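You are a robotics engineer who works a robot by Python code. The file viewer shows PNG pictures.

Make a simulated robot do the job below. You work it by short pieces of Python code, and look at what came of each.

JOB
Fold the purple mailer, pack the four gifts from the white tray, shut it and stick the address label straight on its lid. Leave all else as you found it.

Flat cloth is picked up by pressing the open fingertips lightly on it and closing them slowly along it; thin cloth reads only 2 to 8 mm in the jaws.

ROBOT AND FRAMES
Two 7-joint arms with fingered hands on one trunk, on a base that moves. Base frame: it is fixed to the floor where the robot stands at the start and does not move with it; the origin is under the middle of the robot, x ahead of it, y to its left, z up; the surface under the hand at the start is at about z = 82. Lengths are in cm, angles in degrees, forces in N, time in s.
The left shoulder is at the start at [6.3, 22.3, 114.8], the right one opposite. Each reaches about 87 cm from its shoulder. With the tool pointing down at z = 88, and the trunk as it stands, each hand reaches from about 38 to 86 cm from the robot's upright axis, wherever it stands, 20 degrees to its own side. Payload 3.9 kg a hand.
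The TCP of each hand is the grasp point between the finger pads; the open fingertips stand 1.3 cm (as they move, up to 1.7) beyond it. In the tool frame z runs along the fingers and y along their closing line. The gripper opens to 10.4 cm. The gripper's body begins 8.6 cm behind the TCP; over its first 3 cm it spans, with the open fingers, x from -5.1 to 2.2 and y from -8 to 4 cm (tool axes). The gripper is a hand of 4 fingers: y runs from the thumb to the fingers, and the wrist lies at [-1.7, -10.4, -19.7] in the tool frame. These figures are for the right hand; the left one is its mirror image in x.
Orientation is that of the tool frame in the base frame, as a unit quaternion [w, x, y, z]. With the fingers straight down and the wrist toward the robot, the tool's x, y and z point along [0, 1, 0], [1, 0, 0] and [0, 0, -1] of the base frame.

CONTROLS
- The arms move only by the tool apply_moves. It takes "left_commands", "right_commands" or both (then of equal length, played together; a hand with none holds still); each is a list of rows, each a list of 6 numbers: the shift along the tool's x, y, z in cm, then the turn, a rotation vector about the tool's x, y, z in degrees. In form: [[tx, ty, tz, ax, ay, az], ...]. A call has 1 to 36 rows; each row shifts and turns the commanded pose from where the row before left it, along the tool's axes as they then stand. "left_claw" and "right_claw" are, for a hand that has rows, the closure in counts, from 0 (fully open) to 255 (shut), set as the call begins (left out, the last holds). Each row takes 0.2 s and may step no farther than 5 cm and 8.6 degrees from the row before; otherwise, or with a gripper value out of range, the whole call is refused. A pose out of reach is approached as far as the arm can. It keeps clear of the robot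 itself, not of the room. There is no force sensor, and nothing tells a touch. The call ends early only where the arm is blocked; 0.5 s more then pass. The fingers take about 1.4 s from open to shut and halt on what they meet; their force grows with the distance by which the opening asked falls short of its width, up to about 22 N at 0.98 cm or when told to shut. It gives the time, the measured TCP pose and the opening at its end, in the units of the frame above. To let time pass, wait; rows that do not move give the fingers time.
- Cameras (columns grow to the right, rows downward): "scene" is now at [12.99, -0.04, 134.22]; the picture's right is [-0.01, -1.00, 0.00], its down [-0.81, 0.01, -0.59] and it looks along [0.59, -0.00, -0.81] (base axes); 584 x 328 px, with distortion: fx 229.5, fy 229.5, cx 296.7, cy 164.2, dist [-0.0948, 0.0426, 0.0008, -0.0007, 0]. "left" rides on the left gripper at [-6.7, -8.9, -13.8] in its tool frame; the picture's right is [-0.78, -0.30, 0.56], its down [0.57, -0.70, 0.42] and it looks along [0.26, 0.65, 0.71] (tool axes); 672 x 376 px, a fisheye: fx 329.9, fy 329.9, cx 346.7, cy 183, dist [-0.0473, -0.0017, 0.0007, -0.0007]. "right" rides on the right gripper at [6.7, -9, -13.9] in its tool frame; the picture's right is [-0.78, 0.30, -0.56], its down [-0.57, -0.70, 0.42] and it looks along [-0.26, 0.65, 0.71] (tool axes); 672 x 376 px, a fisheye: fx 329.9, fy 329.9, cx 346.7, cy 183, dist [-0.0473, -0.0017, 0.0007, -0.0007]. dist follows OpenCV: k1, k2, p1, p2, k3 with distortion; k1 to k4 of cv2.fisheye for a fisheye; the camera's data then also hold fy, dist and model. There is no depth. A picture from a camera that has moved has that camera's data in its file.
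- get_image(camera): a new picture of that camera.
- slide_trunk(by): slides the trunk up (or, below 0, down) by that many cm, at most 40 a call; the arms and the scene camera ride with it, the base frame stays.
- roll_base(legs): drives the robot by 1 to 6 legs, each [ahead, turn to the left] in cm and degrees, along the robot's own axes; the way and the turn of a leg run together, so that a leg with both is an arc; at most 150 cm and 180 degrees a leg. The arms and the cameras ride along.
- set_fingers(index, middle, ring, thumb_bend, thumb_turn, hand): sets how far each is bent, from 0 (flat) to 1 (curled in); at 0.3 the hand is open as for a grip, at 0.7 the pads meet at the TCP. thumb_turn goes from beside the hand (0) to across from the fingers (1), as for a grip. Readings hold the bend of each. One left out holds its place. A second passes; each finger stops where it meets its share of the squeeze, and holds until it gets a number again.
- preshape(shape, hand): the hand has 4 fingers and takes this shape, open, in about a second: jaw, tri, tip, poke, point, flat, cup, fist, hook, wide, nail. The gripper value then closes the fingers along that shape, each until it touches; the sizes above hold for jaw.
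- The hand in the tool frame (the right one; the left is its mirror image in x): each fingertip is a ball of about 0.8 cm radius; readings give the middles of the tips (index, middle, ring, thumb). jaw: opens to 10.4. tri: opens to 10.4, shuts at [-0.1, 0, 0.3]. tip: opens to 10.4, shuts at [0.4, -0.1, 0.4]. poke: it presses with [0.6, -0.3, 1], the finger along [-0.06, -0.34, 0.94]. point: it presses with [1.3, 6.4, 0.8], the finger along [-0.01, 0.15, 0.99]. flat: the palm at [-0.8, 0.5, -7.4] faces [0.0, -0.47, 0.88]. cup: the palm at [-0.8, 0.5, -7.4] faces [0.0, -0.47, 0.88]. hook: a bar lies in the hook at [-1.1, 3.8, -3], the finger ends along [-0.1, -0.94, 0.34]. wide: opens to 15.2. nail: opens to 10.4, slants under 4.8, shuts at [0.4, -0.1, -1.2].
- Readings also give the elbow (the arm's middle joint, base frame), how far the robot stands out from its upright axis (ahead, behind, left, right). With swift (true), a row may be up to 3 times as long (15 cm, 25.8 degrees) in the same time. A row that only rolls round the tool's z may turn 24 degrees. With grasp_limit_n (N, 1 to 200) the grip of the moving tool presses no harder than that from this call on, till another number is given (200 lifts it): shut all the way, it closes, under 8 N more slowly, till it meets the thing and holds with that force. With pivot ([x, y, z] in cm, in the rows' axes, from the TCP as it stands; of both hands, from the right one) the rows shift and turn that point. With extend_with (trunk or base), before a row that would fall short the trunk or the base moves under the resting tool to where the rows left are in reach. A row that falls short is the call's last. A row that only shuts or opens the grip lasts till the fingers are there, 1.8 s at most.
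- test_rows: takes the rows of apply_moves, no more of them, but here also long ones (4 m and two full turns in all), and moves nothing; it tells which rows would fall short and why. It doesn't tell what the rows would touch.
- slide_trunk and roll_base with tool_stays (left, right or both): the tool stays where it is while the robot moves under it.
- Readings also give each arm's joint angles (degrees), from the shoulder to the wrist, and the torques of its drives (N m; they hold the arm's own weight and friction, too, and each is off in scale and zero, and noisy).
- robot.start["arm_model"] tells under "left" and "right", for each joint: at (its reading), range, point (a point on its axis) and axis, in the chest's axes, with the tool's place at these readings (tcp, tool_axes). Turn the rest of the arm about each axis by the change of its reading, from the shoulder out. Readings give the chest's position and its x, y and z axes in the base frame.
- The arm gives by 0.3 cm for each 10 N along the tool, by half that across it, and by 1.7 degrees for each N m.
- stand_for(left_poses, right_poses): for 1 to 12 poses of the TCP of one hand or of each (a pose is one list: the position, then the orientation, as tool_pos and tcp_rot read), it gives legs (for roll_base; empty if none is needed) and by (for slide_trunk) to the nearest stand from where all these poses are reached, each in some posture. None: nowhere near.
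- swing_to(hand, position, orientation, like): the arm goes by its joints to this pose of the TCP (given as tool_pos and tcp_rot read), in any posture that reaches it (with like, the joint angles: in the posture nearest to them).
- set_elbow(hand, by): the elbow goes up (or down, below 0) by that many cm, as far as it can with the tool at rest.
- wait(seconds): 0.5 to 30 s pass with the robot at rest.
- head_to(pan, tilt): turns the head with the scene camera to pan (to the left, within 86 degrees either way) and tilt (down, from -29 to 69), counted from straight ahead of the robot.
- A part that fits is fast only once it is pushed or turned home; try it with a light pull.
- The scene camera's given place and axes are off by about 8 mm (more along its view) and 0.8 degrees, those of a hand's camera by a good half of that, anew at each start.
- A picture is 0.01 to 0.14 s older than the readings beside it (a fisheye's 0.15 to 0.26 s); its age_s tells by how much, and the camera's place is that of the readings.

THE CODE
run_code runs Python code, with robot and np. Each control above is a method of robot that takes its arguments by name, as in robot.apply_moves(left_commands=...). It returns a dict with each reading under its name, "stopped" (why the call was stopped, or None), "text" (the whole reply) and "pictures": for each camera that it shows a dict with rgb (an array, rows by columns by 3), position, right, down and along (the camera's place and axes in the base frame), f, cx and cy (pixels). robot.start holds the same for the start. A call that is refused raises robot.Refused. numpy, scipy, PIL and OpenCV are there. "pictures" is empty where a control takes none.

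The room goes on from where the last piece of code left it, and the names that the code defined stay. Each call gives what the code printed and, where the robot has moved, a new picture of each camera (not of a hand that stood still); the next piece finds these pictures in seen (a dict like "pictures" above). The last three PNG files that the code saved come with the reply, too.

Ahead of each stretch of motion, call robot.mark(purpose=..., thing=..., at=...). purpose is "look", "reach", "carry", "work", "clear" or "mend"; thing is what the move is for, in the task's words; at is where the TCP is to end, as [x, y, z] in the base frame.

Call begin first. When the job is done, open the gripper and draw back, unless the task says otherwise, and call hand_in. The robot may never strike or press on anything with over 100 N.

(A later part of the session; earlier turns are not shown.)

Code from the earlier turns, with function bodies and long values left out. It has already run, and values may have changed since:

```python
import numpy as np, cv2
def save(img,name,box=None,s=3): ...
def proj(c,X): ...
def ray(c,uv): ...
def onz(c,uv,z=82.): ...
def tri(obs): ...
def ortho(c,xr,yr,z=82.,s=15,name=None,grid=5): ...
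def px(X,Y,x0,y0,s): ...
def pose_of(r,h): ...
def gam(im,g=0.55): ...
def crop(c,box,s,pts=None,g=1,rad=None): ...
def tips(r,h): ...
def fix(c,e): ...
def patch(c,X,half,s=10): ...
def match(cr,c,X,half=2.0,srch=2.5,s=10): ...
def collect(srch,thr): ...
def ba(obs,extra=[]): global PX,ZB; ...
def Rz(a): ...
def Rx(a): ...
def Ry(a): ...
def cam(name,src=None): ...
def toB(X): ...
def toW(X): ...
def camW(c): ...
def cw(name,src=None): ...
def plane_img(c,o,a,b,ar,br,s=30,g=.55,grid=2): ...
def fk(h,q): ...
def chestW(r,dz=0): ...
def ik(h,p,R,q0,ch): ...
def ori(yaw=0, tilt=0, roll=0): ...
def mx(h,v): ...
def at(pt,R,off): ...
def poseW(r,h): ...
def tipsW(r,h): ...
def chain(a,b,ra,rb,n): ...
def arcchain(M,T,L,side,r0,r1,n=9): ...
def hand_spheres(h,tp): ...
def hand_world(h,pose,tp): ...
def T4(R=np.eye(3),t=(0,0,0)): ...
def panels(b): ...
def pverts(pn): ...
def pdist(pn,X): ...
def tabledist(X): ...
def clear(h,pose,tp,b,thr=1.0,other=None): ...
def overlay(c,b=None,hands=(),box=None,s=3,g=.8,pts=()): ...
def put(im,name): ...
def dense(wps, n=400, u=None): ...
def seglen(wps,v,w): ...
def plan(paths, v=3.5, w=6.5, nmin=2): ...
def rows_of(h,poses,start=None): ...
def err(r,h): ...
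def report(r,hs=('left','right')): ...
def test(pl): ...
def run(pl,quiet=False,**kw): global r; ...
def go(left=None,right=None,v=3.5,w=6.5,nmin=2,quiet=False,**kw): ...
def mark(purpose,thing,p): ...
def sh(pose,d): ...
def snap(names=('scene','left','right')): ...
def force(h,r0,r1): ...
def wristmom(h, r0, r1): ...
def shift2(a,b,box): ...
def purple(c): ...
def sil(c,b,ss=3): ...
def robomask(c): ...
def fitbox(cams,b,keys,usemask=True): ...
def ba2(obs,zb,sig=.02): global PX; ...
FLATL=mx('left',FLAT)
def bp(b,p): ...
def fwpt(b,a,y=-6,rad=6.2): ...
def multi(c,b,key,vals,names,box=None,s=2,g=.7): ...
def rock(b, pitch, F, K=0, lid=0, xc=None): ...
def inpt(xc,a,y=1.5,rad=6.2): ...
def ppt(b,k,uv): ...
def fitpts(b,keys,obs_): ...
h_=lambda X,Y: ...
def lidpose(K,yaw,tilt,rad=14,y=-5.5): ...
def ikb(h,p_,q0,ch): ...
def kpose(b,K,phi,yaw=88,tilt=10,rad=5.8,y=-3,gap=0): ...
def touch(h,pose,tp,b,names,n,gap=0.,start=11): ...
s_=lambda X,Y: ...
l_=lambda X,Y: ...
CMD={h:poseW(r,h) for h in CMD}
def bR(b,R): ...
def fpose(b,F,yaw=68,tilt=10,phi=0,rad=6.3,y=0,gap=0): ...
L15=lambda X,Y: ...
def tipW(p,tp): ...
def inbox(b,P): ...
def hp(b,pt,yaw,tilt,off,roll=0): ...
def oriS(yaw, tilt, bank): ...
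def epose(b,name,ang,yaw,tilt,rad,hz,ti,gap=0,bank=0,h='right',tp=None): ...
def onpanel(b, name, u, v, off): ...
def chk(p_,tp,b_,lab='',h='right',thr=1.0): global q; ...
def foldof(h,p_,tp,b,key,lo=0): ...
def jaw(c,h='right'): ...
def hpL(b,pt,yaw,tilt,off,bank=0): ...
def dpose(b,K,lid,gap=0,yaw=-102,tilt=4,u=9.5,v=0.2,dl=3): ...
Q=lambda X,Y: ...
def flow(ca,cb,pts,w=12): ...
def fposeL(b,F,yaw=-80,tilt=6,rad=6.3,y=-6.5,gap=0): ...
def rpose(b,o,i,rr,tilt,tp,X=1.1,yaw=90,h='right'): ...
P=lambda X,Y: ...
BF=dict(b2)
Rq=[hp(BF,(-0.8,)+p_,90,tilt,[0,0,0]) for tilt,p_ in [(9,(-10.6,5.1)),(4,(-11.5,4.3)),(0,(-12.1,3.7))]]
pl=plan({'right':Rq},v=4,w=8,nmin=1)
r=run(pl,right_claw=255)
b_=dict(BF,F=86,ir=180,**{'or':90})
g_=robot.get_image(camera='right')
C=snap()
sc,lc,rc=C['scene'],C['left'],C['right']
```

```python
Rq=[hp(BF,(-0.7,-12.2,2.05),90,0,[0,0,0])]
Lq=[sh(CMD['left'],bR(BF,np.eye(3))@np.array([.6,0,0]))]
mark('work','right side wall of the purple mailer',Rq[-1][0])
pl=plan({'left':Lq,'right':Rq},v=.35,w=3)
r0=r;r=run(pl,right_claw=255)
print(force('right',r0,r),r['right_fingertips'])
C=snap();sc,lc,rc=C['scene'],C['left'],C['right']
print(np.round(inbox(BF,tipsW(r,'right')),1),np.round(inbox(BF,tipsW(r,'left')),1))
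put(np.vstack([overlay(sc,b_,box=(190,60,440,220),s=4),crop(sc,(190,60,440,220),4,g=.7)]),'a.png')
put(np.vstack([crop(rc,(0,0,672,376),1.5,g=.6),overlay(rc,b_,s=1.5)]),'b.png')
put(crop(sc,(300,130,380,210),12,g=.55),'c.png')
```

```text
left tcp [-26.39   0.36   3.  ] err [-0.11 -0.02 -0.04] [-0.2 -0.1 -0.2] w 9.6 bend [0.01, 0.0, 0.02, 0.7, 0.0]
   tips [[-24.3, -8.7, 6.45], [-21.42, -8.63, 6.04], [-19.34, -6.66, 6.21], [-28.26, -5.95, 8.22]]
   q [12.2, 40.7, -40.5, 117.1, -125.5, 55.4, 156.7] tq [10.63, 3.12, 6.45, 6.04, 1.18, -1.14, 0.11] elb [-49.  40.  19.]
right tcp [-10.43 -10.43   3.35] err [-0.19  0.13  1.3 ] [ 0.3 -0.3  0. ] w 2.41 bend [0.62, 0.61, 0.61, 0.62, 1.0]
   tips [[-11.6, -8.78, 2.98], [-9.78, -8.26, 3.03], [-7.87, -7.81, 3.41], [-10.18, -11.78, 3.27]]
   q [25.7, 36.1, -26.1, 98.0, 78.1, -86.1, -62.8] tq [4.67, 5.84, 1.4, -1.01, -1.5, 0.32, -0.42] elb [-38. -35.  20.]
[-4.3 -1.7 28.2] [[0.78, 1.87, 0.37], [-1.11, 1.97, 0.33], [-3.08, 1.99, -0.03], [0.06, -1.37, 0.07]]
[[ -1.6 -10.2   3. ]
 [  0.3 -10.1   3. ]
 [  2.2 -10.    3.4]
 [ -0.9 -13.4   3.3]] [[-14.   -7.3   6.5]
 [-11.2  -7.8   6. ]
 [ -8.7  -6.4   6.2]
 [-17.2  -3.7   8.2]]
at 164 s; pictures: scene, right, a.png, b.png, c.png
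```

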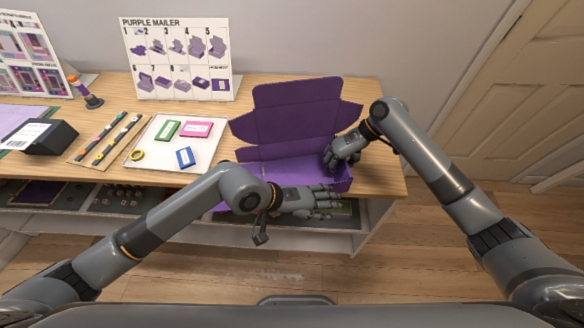

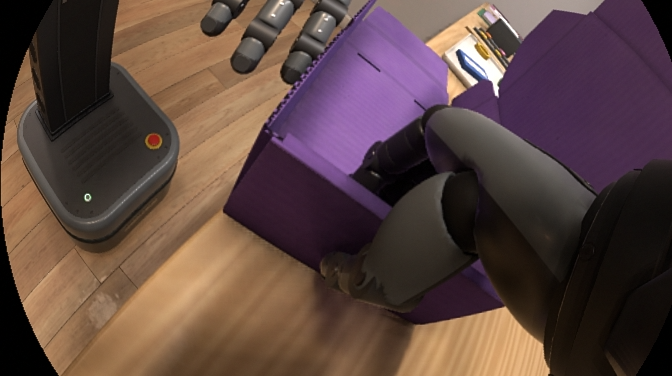

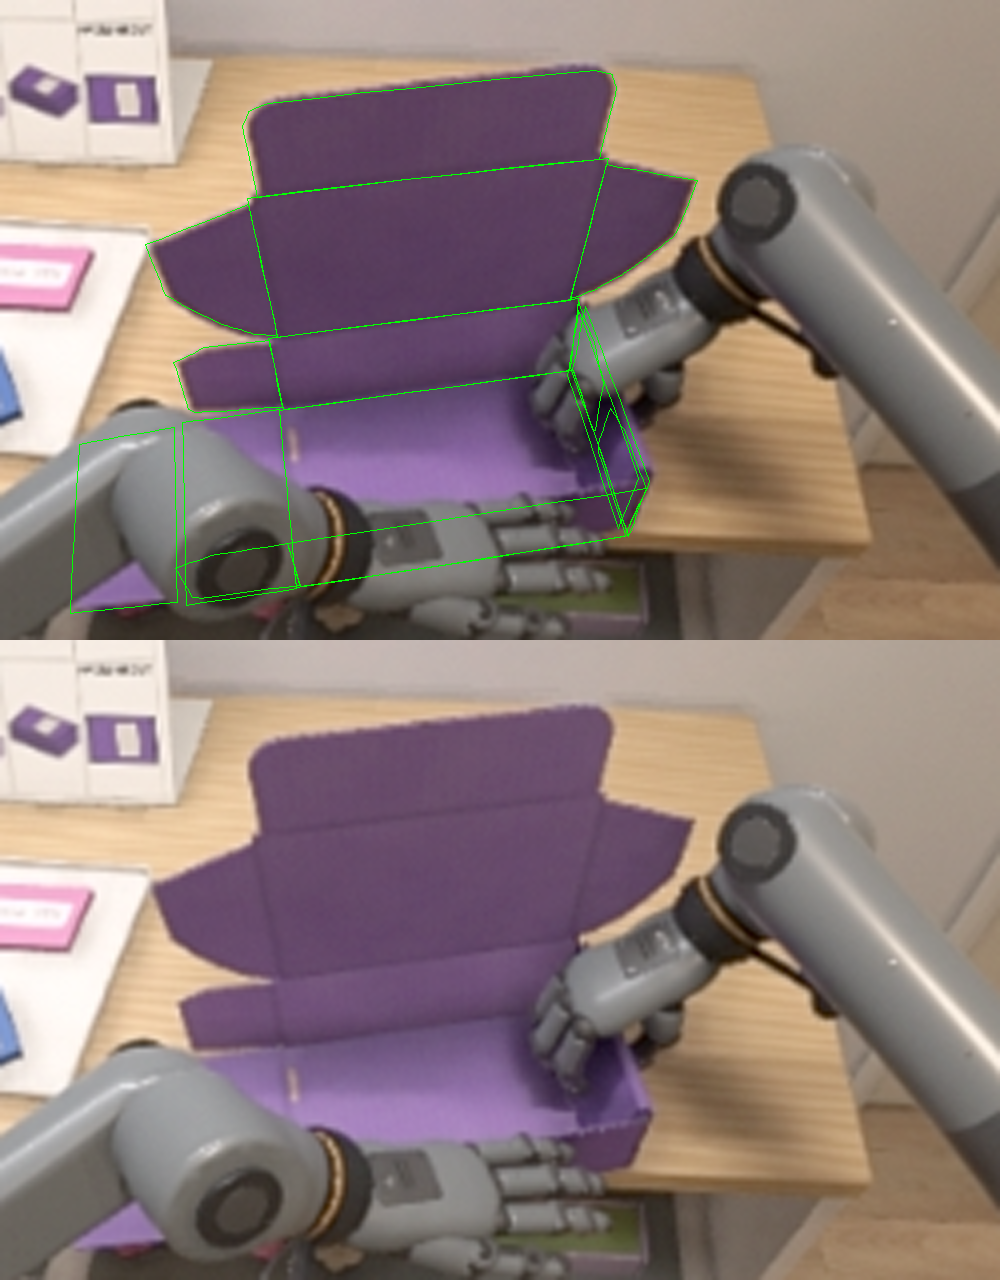

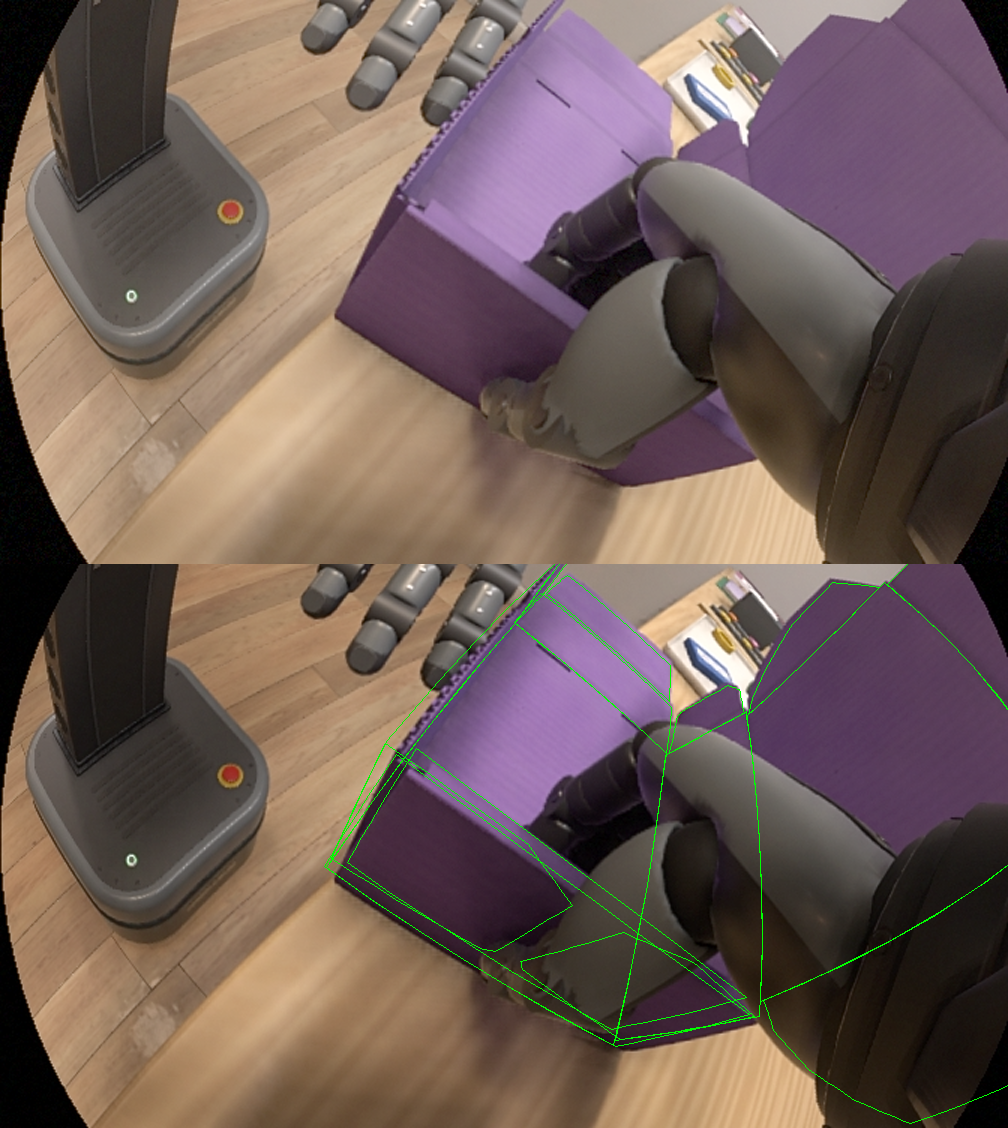

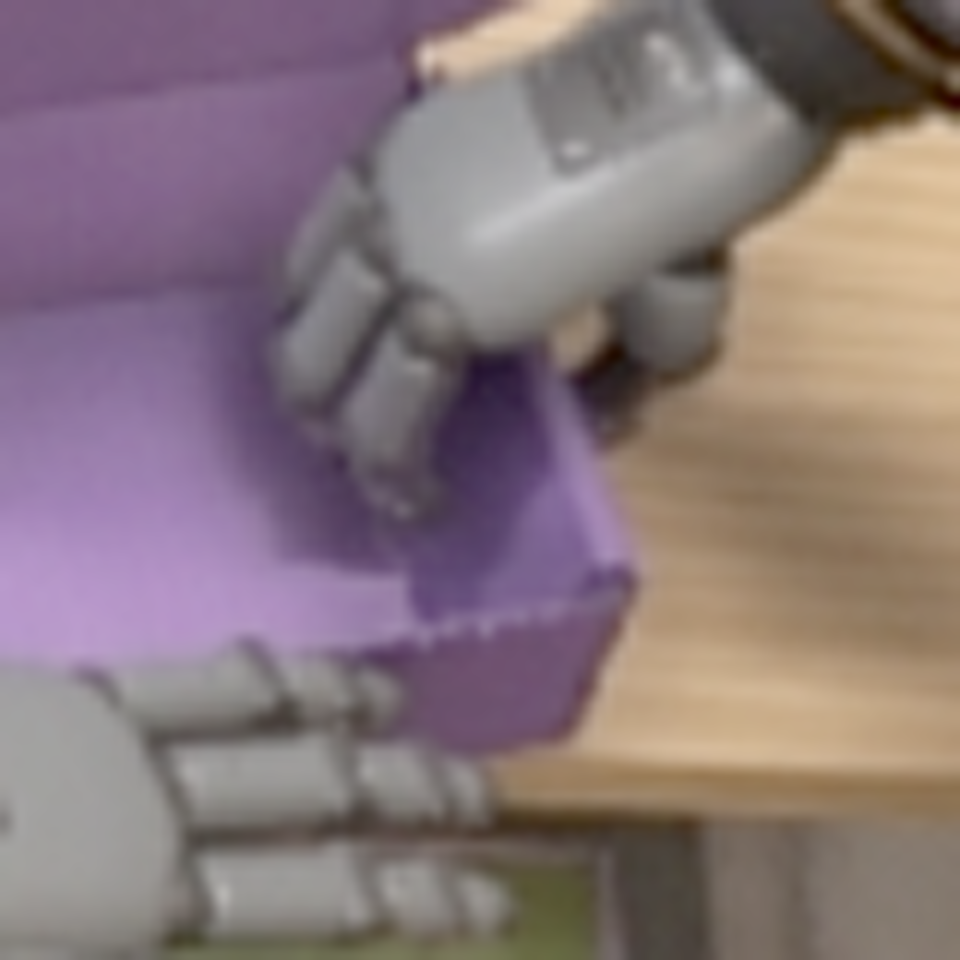

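```python
P=lambda X,Y:px(X,Y,190,60,4);P12=lambda X,Y:px(X,Y,300,130,12)
obs=[(sc,'dr',(12.5,-6.9),P(694,181)),(sc,'dl',(12.5,6.9),P(151,244)),(sc,'lid',(15.6,-11.4),P(604,157)),(sc,'K',(7.9,11.7),P(273,336)),(sc,'base',(4.25,11.85),P(293,445)),(sc,'F',(-7.8,-12.1),P12(630,588)),(sc,'F',(0,-12.3),P12(575,735)),
(rc,'or',(-8.1,0),L15(337,317)),(rc,'or',(-8.1,-7.9),L15(408,203)),(rc,'or',(8.1,0),L15(621,486)),(rc,'base',(-2.6,11.85),L15(571,106)),(rc,'base',(-5.9,11.85),L15(537,80)),(rc,'F',(-7.8,-12.1),L15(401,190)),(rc,'lid',(15.6,11.4),L15(886,20)),(rc,'dl',(12.5,6.9),L15(831,15))]
b2=fitpts(dict(b_),['x','y','yaw','K','lid','or','F','z'],obs)
print(np.round(inbox(b2,tipsW(r,'right')),2))
for p_ in [P12(405,570),P12(412,620)]: print(np.round(inbox(b2,onz(sc,p_,0.4)),2))
ims=[]
for c_ in [snap(('scene',))['scene'] for i in range(4)]: ims.append(c_['rgb'].astype(float))
sc2=dict(sc,rgb=np.mean(ims,0).astype(np.uint8))
put(np.hstack([multi(sc2,b2,'ir',[180,170,160],['ir'],box=(315,150,365,200),s=12,g=.5),crop(sc2,(315,150,365,200),12,g=.5)]),'c.png')
```

```text
{'x': -11.9, 'y': 1.43, 'yaw': 13.52, 'K': 83.85, 'lid': 14.38, 'or': 90.09, 'F': 86.48, 'z': 0.14} res [1.5 1.3 1.3 0.2 0.9 1.1 1.3 4.6 0.6 1.5 1.1 0.2 0.8 2.2 1.5]
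[[ -2.1  -10.     2.98]
 [ -0.21  -9.92   3.03]
 [  1.76  -9.93   3.41]
 [ -1.42 -13.25   3.27]]
[[-2.33 -9.71  0.4 ]]
[[-3.83 -9.48  0.4 ]]
at 164 s; pictures: c.png
```

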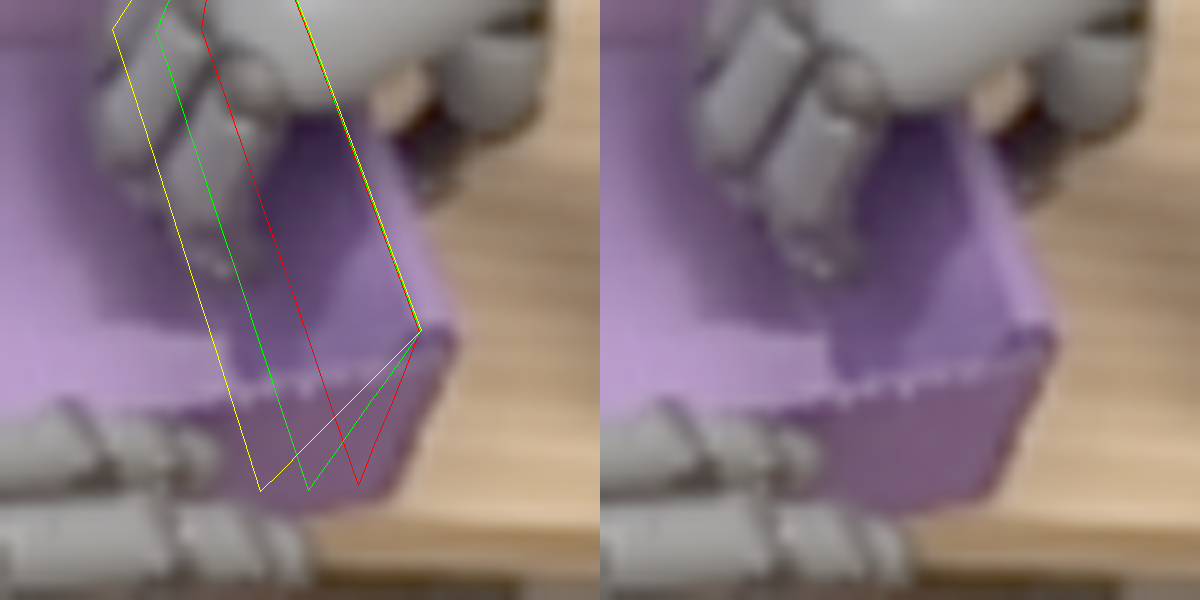

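```python
BF=dict(b2);BF.pop('z');BF['ir']=165
c0=inbox(BF,CMD['right'][0])[0];print(c0, np.degrees(np.arctan2(CMD['right'][1][1,1],CMD['right'][1][0,1])))
Rq=[hp(BF,(c0[0],c0[1],3.3),89.3,2,[0,0,0]),hp(BF,(c0[0],c0[1]+.1,3.4),89.3,14,[0,0,0])]
pl=plan({'right':Rq},v=.5,w=2.5);pl['right']+= [pl['right'][-1]]*2
r0=r;r=run(pl,right_claw=255)
print(force('right',r0,r),r['right_fingertips'])
C=snap();sc,lc,rc=C['scene'],C['left'],C['right']
print(np.round(inbox(BF,tipsW(r,'right')),1))
def avg(name,n=4):
    cs=[snap((name,))[name] for i in range(n)];return dict(cs[0],rgb=np.mean([c_['rgb'].astype(float) for c_ in cs],0).astype(np.uint8))
sc2=avg('scene')
put(np.hstack([multi(sc2,BF,'ir',[180,170,160],['ir'],box=(315,150,365,200),s=12,g=.5),crop(sc2,(315,150,365,200),12,g=.5)]),'c.png')
put(np.vstack([crop(rc,(0,0,672,376),1.5,g=.6),overlay(rc,BF,s=1.5)]),'b.png')
```

```text
[ -1.19258712 -12.04584793   2.05      ] 102.82999999999998
right tcp [-10.39 -10.41   3.39] err [-0.13  0.06 -0.01] [-0.3 -0.1 -0.2] w 1.15 bend [0.66, 0.65, 0.64, 0.67, 1.0]
   tips [[-11.41, -9.11, 3.33], [-9.65, -8.68, 3.41], [-7.7, -8.26, 3.93], [-10.3, -10.99, 3.29]]
   q [23.0, 34.5, -19.1, 92.7, 89.0, -86.4, -71.2] tq [14.12, 5.45, 7.0, 6.53, 0.65, 0.45, 0.13] elb [-39. -35.  20.]
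[  2.6   2.4 -24.2] [[0.71, 1.43, 0.41], [-1.1, 1.49, 0.34], [-3.1, 1.59, -0.17], [0.04, -0.6, -0.04]]
[[ -2.  -10.4   3.3]
 [ -0.2 -10.4   3.4]
 [  1.8 -10.4   3.9]
 [ -1.4 -12.5   3.3]]
at 166 s; pictures: scene, right, c.png, b.png
```

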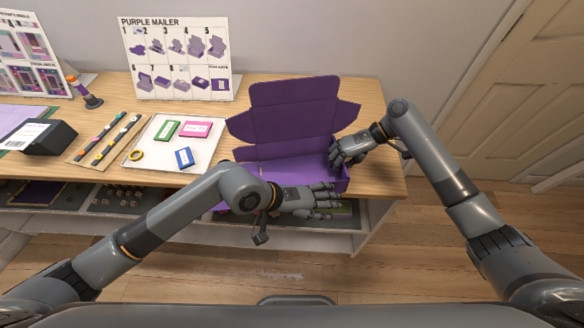

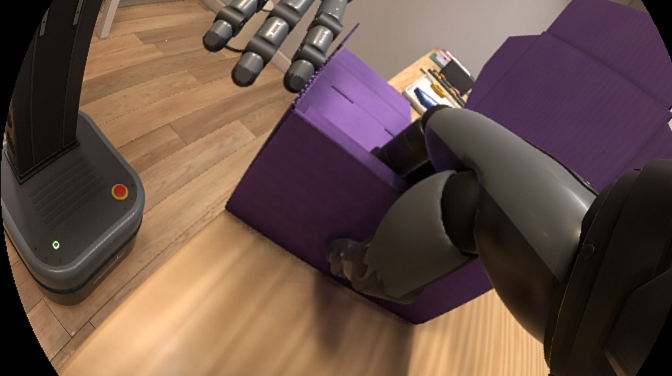

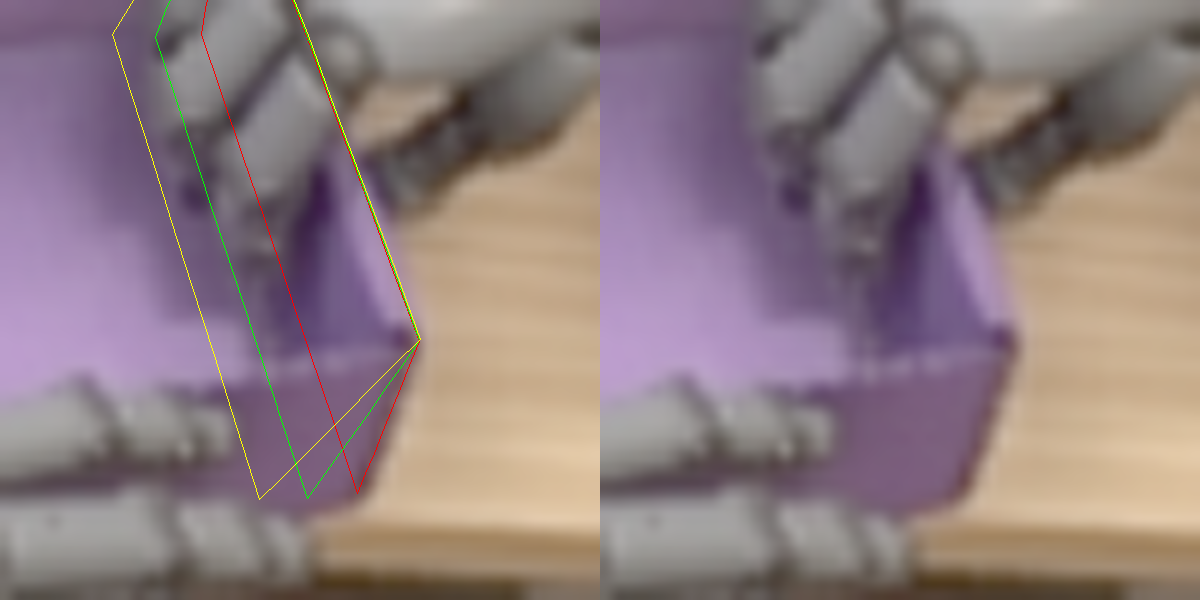

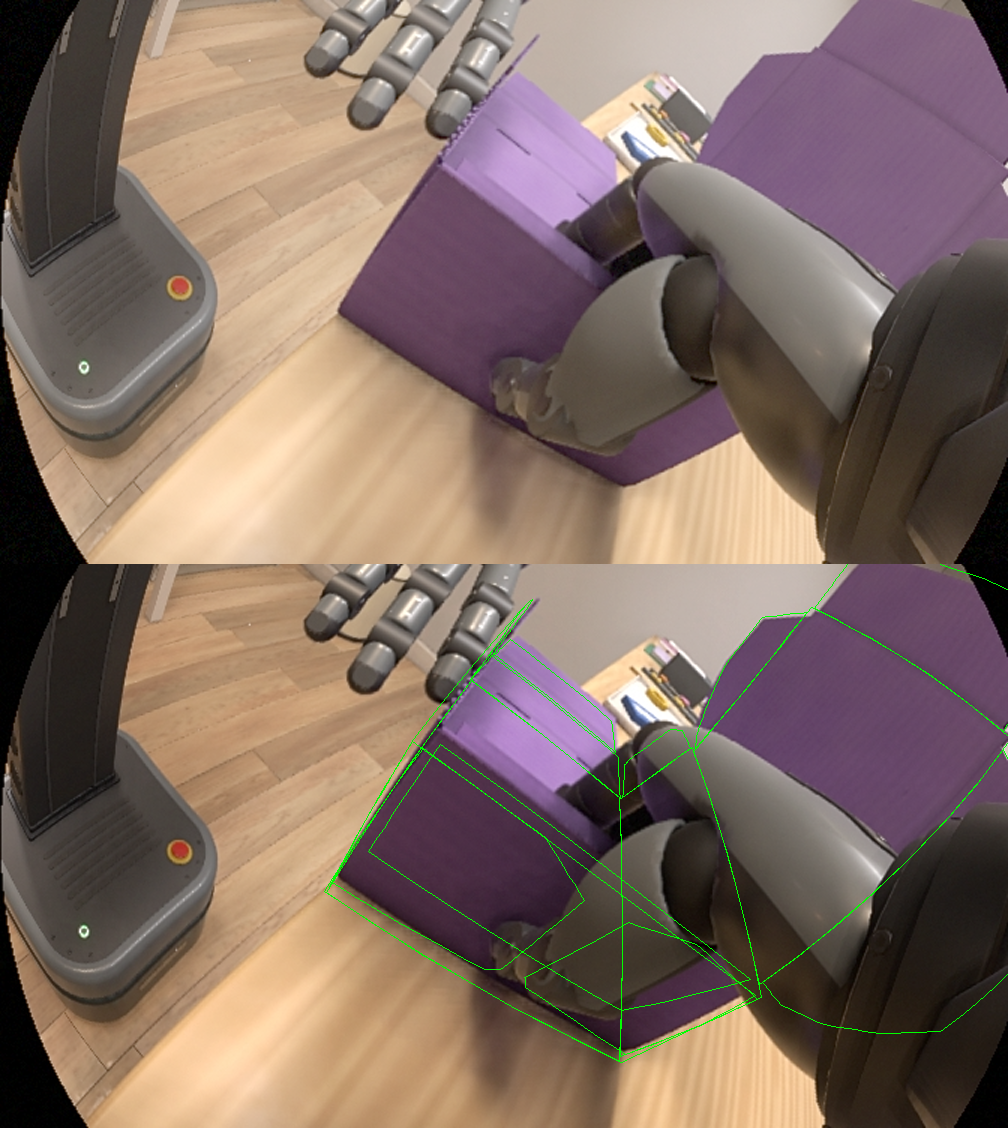

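```python
Rq=[hp(BF,(c0[0],c0[1]-.3,3.0),89.3,8,[0,0,0]),hp(BF,(c0[0],c0[1]-.6,2.5),89.3,-2,[0,0,0])]
pl=plan({'right':Rq},v=.5,w=2.7);pl['right']+= [pl['right'][-1]]
r0=r;r=run(pl,right_claw=255)
print(force('right',r0,r),r['right_fingertips'])
C=snap();sc,lc,rc=C['scene'],C['left'],C['right']
print(np.round(inbox(BF,tipsW(r,'right')),1))
sc2=avg('scene')
put(np.hstack([multi(sc2,BF,'ir',[180,170,160],['ir'],box=(315,150,365,200),s=12,g=.5),crop(sc2,(315,150,365,200),12,g=.5)]),'c.png')
put(np.vstack([crop(rc,(0,0,672,376),1.5,g=.6),overlay(rc,BF,s=1.5)]),'b.png')
put(crop(rc,(205,95,375,235),6.5,g=.5),'a.png')
```

```text
right tcp [-10.29 -10.58   3.23] err [-0.19  0.56  0.73] [ 0.7 -0.4 -0.1] w 1.23 bend [0.66, 0.66, 0.65, 0.67, 1.0]
   tips [[-11.29, -9.35, 2.78], [-9.44, -8.96, 2.87], [-7.54, -8.45, 3.36], [-10.11, -11.16, 3.16]]
   q [25.9, 36.6, -26.7, 98.6, 76.8, -86.1, -62.1] tq [7.12, 8.69, 3.92, 0.43, -1.69, -1.14, -0.13] elb [-38. -36.  21.]
[-1.2  7.9 15.7] [[0.71, 1.43, 0.41], [-1.18, 1.4, 0.34], [-3.15, 1.47, -0.14], [-0.05, -0.6, 0.09]]
[[ -1.9 -10.6   2.8]
 [ -0.  -10.7   2.9]
 [  1.9 -10.6   3.4]
 [ -1.2 -12.7   3.2]]
at 168 s; pictures: scene, right, c.png, b.png, a.png
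```

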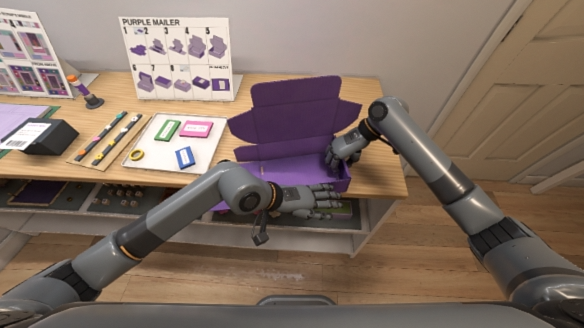

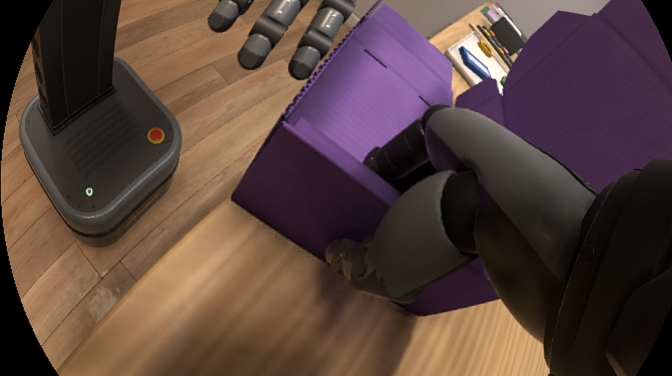

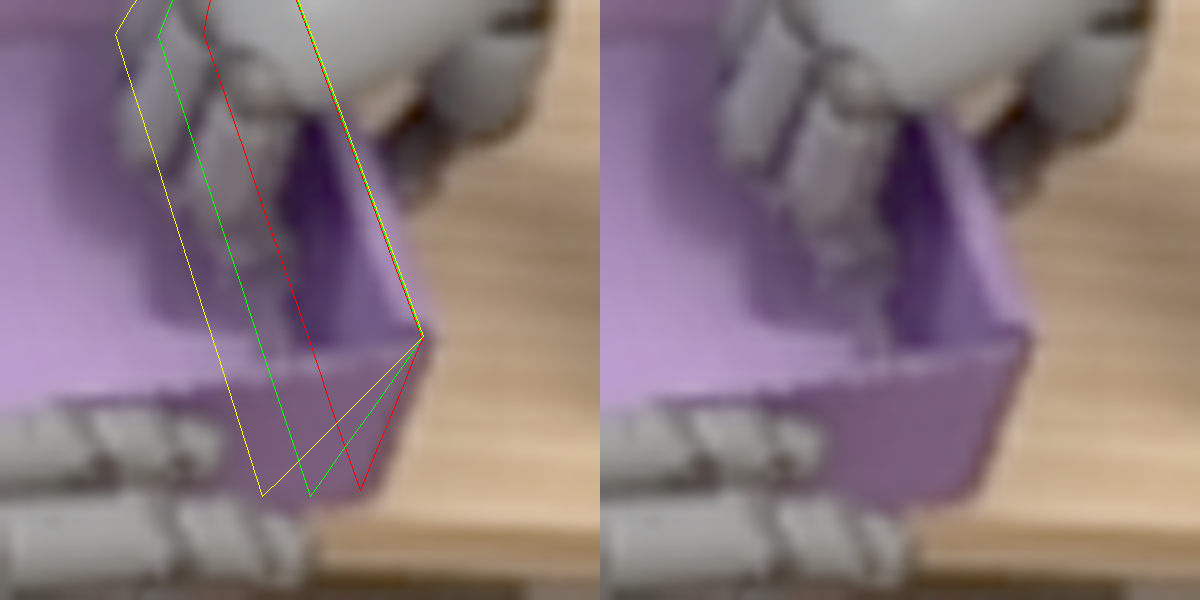

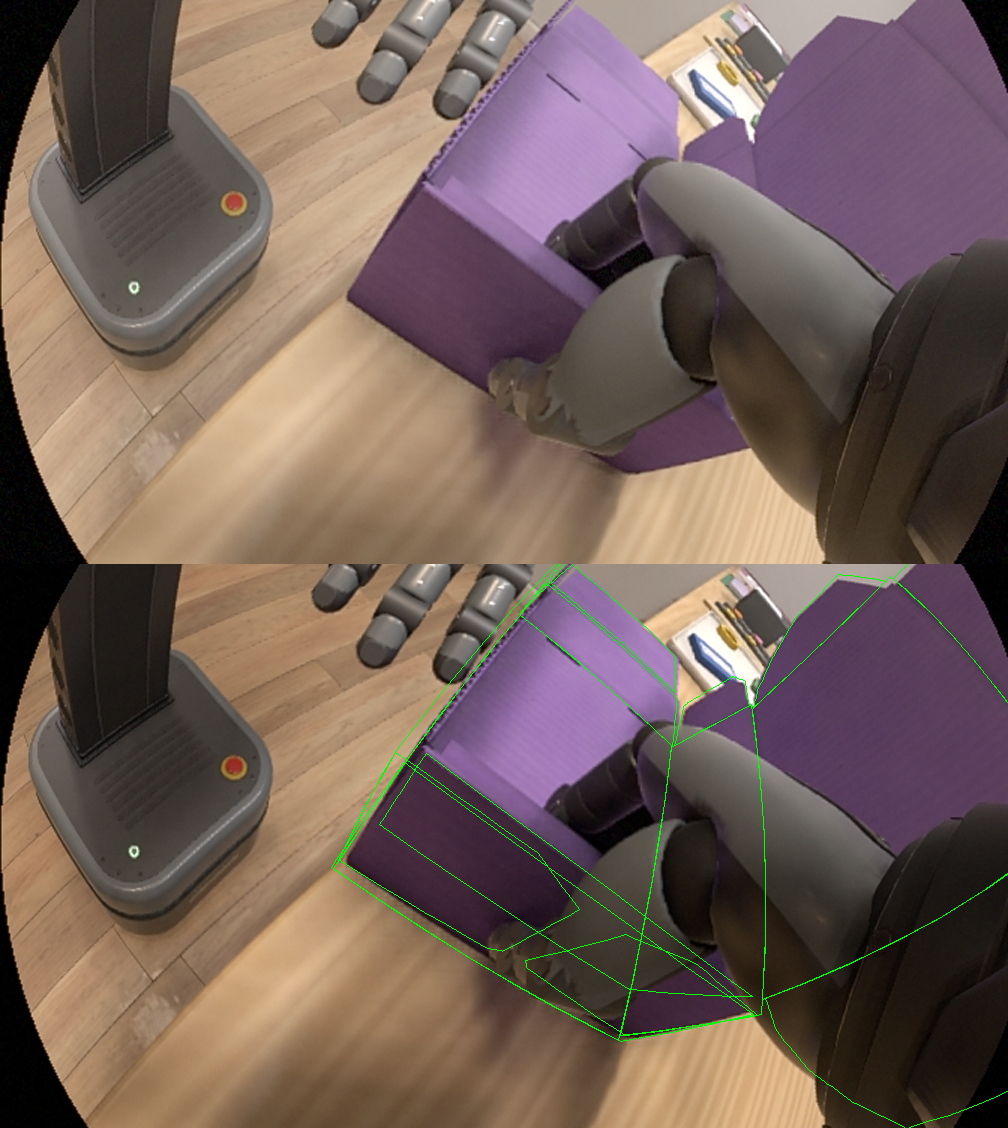

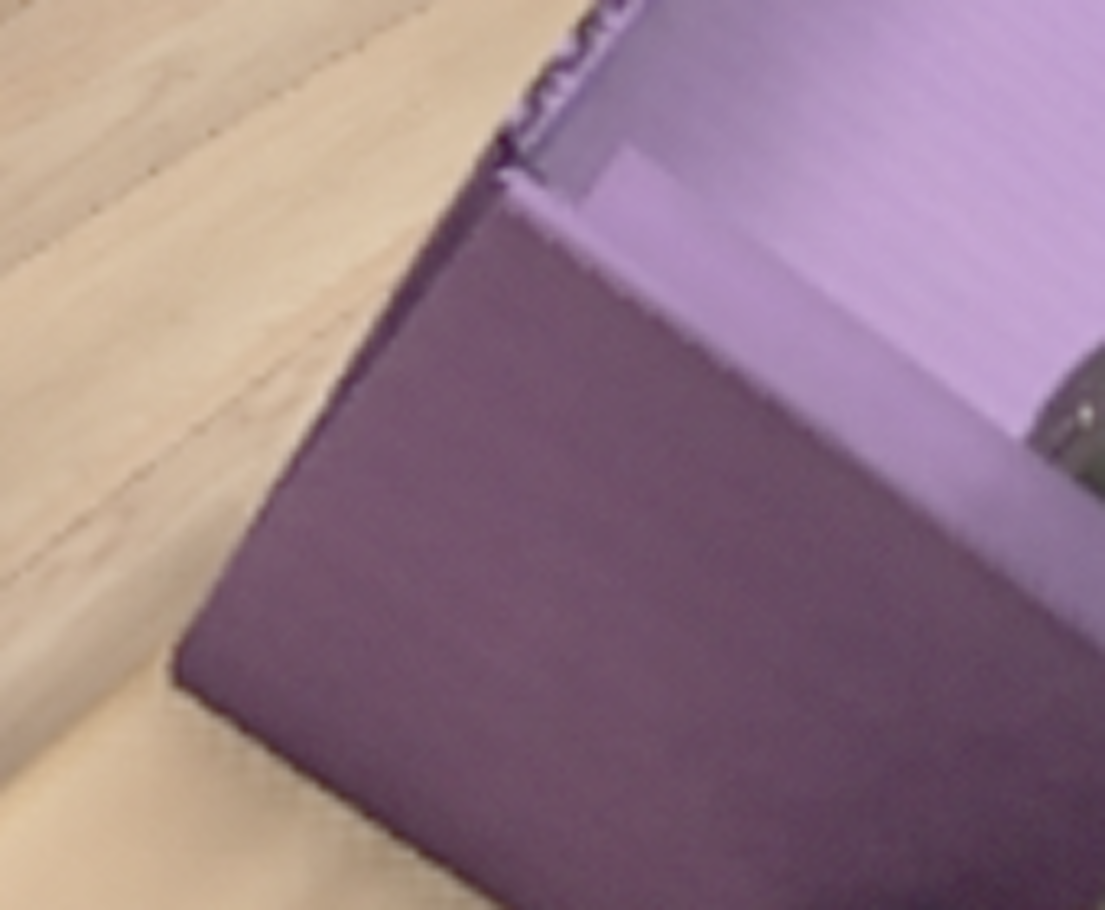

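```python
P12=lambda X,Y:px(X,Y,315,150,12)
obs=[(sc,'F',(-7.8,-12.1),P12(1030-600,337)),(rc,'or',(-8.1,0),L15(348,299)),(rc,'or',(-8.1,-7.9),L15(424,184)),(rc,'or',(8.1,0),L15(633,474)),(rc,'base',(-2.6,11.85),L15(580,100)),(rc,'base',(-5.9,11.85),L15(547,74)),(rc,'F',(-7.8,-12.1),L15(424,176)),(rc,'lid',(15.6,11.4),L15(884,22)),(rc,'dl',(12.5,6.9),L15(836,16)),(rc,'K',(7.9,11.7),L15(755,143))]
b2=fitpts(dict(BF,ir=180),['x','y','yaw','K','lid','F'],obs)
b3=fitbox([sc,rc],dict(b2,F=88),['x','y','yaw','K','lid']);print(b3)
put(overlay(sc,b3,box=(190,60,440,250),s=4),'a.png')
print(np.round(inbox(b2,tipsW(r,'right')),2),np.round(inbox(b2,poseW(r,'right')[0]),2))
```

```text
{'x': -11.6, 'y': 2.21, 'yaw': 12.75, 'K': 84.12, 'lid': 13.91, 'F': 87.86} res [2.4 4.4 2.  5.7 1.2 1.8 1.8 6.6 3.5 0.6]
{'x': -11.8, 'y': 2.1, 'yaw': 13.27, 'F': 88, 'K': 84.39, 'lid': 13.15, 'ol': 0, 'eKr': 91, 'eKl': -5.76, 'eFr': 91, 'eFl': 1.03, 'ir': 180, 'or': 90.09, 'dl': 0.08}
[[ -2.25 -11.34   2.78]
 [ -0.36 -11.37   2.87]
 [  1.6  -11.29   3.36]
 [ -1.5  -13.37   3.16]] [[ -1.55 -12.76   3.23]]
at 168 s; pictures: a.png
```

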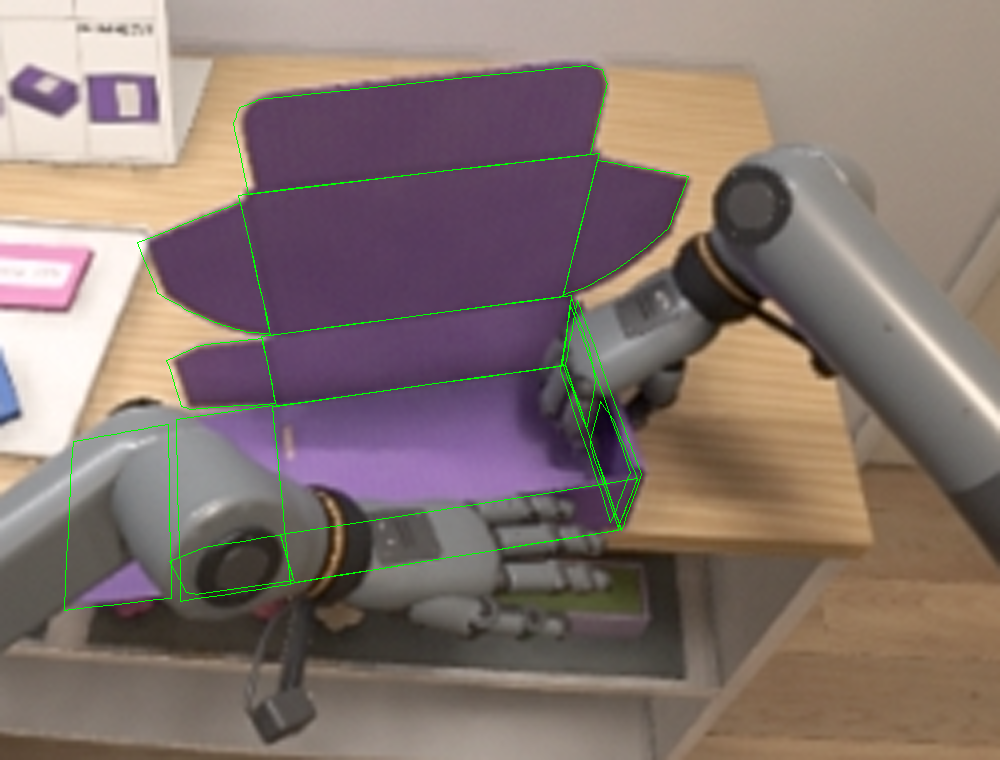

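```python
BF=dict(b3,x=-11.7,y=1.9,yaw=13.1,F=88,K=84.5,lid=13.5,ir=180,eFr=90,eKr=90,dl=0,**{'or':90})
BN=dict(BF,x=-9.4,y=-1.6,yaw=9)
pR=poseW(r,'right');loc=inbox(BF,pR[0])[0];Rloc=Rz(-BF['yaw'])@CMD['right'][1];print(loc)
def carry(b,z): return (bp(b,(loc[0],loc[1],z)),bR(b,Rloc))
Rq=[carry(dict(BF,y=BF['y']-.5),3.5),carry(dict(BF,x=-11.5,y=-0.6,yaw=12.5),3.5),carry(BN,3.45)]
q=r['left_joint angles'];ch=chestW(r);EPL=[]
for a in [(1,-68,-10,5.8,4.2,2,1.6,0),(25,-68,-13,6,4.2,2,0,0),(50,-72,-15,6.3,4.2,2,0,0),(75,-80,-15,5,3.6,1,0,0),(100,-90,-15,5.8,3.6,1,0,0),(125,-100,-15,4.8,4,0,0,0),(140,-106,-15,5.5,4,0,0,0),(152,-110,-15,5.7,4,0,0,0)]:
    p_,b_=epose(BN,'eFl',*a,h='left');EPL.append(p_);chk(p_,FLATL,b_,a[0],h='left',thr=1.5)
B1=dict(BN,eFl=80);KPL=[]
for a in [(-6,-90,-15,5.6,4.8,0,1.6,0),(20,-90,-18,5.8,4.2,0,0,0),(45,-87,-20,6.2,4.2,0,0,-2),(70,-83,-22,4.8,3.4,1,0,-5),(95,-79,-24,5.2,3.2,1,0,-8),(120,-74,-25,4.8,3.5,2,0,-10),(138,-68,-25,5.8,3.5,2,0,-10),(153,-64,-25,6.0,3.5,2,0,-10)]:
    p_,b_=epose(B1,'eKl',*a,h='left');KPL.append(p_);chk(p_,FLATL,b_,a[0],h='left',thr=1.5)
L0=[sh(CMD['left'],(-1.5,2,0)),hpL(BF,(-12.5,8,5.5),-74,-3,FLATL[2]),EPL[0]]
retF=[hpL(BN,(0.5,13.5,3.8),-100,-15,FLATL[1]),hpL(BN,(4.5,22,4),-94,-15,FLATL[1]),hpL(BN,(13.5,22,3.8),-91,-15,FLATL[1])]
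t_=test(plan({'left':L0+EPL[1:]+retF+KPL},v=5,w=8.5))
```

```text
[ -1.45671286 -12.47572111   3.23      ]
1 [[-15.7, 15.9, 4.2], [-12.9, 16.4, 3.3], [-10.5, 17.9, 4.1], [-19.2, 18.3, 7.3]] [-16, 54, -8, 127, -117, 70, 145] 0.0 []
25 [[-11.6, 15.9, 4.2], [-8.8, 16.4, 3.3], [-6.4, 17.9, 4.2], [-15.0, 18.1, 7.5]] [-6, 48, -9, 121, -120, 80, 144] 0.0 ['eFl-ringtip 0.0']
50 [[-9.2, 15.1, 4.3], [-6.4, 15.5, 3.3], [-3.9, 16.8, 4.2], [-12.4, 17.5, 7.6]] [3, 48, -14, 115, -118, 82, 142] 0.0 ['eFl-ringtip 0.1']
75 [[-6.3, 14.3, 4.6], [-3.5, 14.2, 3.6], [-0.8, 15.2, 4.5], [-9.2, 17.1, 7.9]] [15, 51, -22, 104, -111, 80, 135] 0.0 ['eFl-middletip 0.0']
100 [[-5.0, 12.5, 4.6], [-2.3, 12.0, 3.6], [0.5, 12.4, 4.5], [-7.4, 15.7, 7.9]] [27, 52, -33, 96, -105, 78, 126] 0.0 ['eFl-middletip 0.0']
125 [[-3.7, 10.1, 4.0], [-1.1, 9.1, 3.1], [1.8, 9.1, 3.9], [-5.5, 13.7, 7.4]] [38, 49, -43, 85, -99, 77, 116] 0.0 ['eFl-indextip 0.1']
140 [[-3.9, 8.5, 4.0], [-1.4, 7.2, 3.1], [1.4, 6.9, 4.0], [-5.3, 12.2, 7.4]] [45, 48, -51, 81, -95, 75, 112] 0.0 ['eFl-indextip 0.1', 'dl-wrist 1.1']
152 [[-4.7, 7.5, 4.0], [-2.3, 6.1, 3.1], [0.5, 5.5, 4.0], [-5.8, 11.4, 7.4]] [49, 48, -57, 80, -91, 73, 109] 0.0 ['eFl-indextip 0.0', 'dl-wrist 0.8']
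-6 [[13.0, 17.3, 4.4], [15.8, 16.7, 3.5], [18.6, 17.2, 4.3], [10.6, 20.5, 7.8]] [58, 42, -56, 40, -83, 74, 97] 0.0 ['eKl-thumbtip 1.4']
20 [[7.2, 17.9, 4.1], [10.0, 17.4, 3.1], [12.8, 17.8, 4.0], [4.9, 20.9, 7.7]] [53, 54, -60, 64, -83, 70, 109] 0.0 ['eKl-indextip 0.0']
45 [[4.6, 17.1, 4.1], [7.3, 16.8, 3.0], [10.1, 17.4, 3.9], [2.2, 19.9, 7.9]] [54, 58, -64, 72, -83, 69, 118] 0.0 ['eKl-indextip 0.0']
70 [[1.7, 15.5, 4.6], [4.4, 15.4, 3.3], [7.2, 16.1, 4.0], [-0.7, 18.0, 8.5]] [57, 61, -69, 80, -82, 68, 128] 0.0 ['eKl-indextip 0.0']
95 [[0.4, 12.4, 4.6], [3.0, 12.5, 3.2], [5.8, 13.4, 3.8], [-1.9, 14.7, 8.7]] [62, 59, -75, 81, -80, 68, 137] 0.0 ['eFl-index 0.5', 'eKl-middletip 0.1', 'dl-palm 1.2']
120 [[-1.5, 9.0, 4.6], [1.0, 9.4, 3.1], [3.7, 10.5, 3.5], [-3.9, 11.1, 8.8]] [69, 58, -85, 85, -76, 63, 148] 0.0 ['eFl-thumb 0.8', 'eKl-ringtip 0.0']
138 [[-1.3, 6.4, 4.6], [1.2, 7.0, 3.1], [3.8, 8.4, 3.6], [-3.8, 8.2, 8.8]] [81, 56, -101, 87, -67, 53, 155] 0.0 ['eKl-ringtip 0.1']
153 [[-0.1, 4.8, 4.6], [2.3, 5.6, 3.1], [4.8, 7.2, 3.6], [-2.7, 6.4, 8.9]] [90, 52, -114, 86, -57, 45, 156] 0.0 ['eKl-ringtip 0.1']
29 rows: every row is in reach
left fingertips at the last pose, as now bent (base frame): [[42.4, -32.8, 86.7], [45.0, -32.4, 85.4], [47.4, -30.7, 85.7], [39.7, -31.3, 90.8]]
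at 168 s; pictures: scene
```

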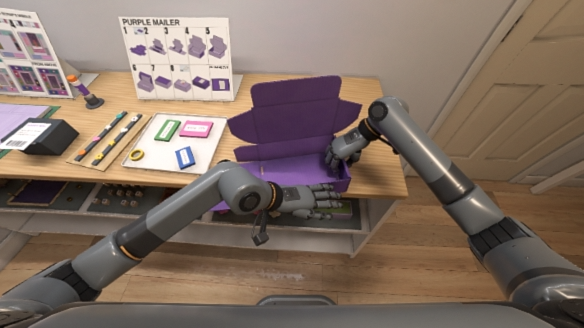

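```python
Rq2=Rq[:2]+[carry(BN,3.45)]
mark('carry','purple mailer',Rq2[-1][0])
r=go(left=L0,right=Rq2,v=1.8,w=4)
C=snap();sc,lc,rc=C['scene'],C['left'],C['right']
b3=fitbox([sc,rc],BN,['x','y','yaw','K','lid']);print(b3,r['right_gripper_width'])
put(overlay(sc,b3,box=(170,60,440,250),s=4),'a.png')
put(np.vstack([overlay(lc,b3,s=1.5),overlay(rc,b3,s=1.5)]),'b.png')
```

```text
left tcp [-30.98  20.77   3.66] err [ 0.06 -0.19  0.18] [-0.1 -0.3  0.4] w 9.6 bend [0.01, 0.0, 0.0, 0.7, 0.0]
   tips [[-27.22, 11.62, 4.45], [-24.46, 12.27, 3.77], [-22.48, 14.23, 4.39], [-31.23, 13.19, 7.26]]
   q [-9.6, 70.5, -17.5, 127.8, -109.7, 57.3, 152.4] tq [6.29, 8.26, 6.69, 4.08, 1.17, -0.59, 0.09] elb [-58.  50.  30.]
right tcp [ -8.95 -14.14   3.42] err [-0.06  0.01 -0.03] [0.1 0.1 0.1] w 1.1 bend [0.67, 0.66, 0.65, 0.68, 1.0]
   tips [[-9.93, -13.03, 3.1], [-8.0, -12.59, 3.03], [-6.04, -12.25, 3.46], [-8.75, -14.88, 3.28]]
   q [25.1, 39.0, -23.8, 97.4, 77.9, -86.5, -61.9] tq [14.0, 7.45, 8.96, 5.58, 0.05, 0.3, 0.14] elb [-39. -37.  21.]
{'x': -10.37, 'y': -1.25, 'yaw': 11.76, 'F': 88, 'K': 84.72, 'lid': 11.49, 'ol': 0, 'eKr': 90, 'eKl': -5.76, 'eFr': 90, 'eFl': 1.03, 'ir': 180, 'or': 90, 'dl': 0} 1.1
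at 172 s; pictures: scene, right, left, a.png, b.png
```

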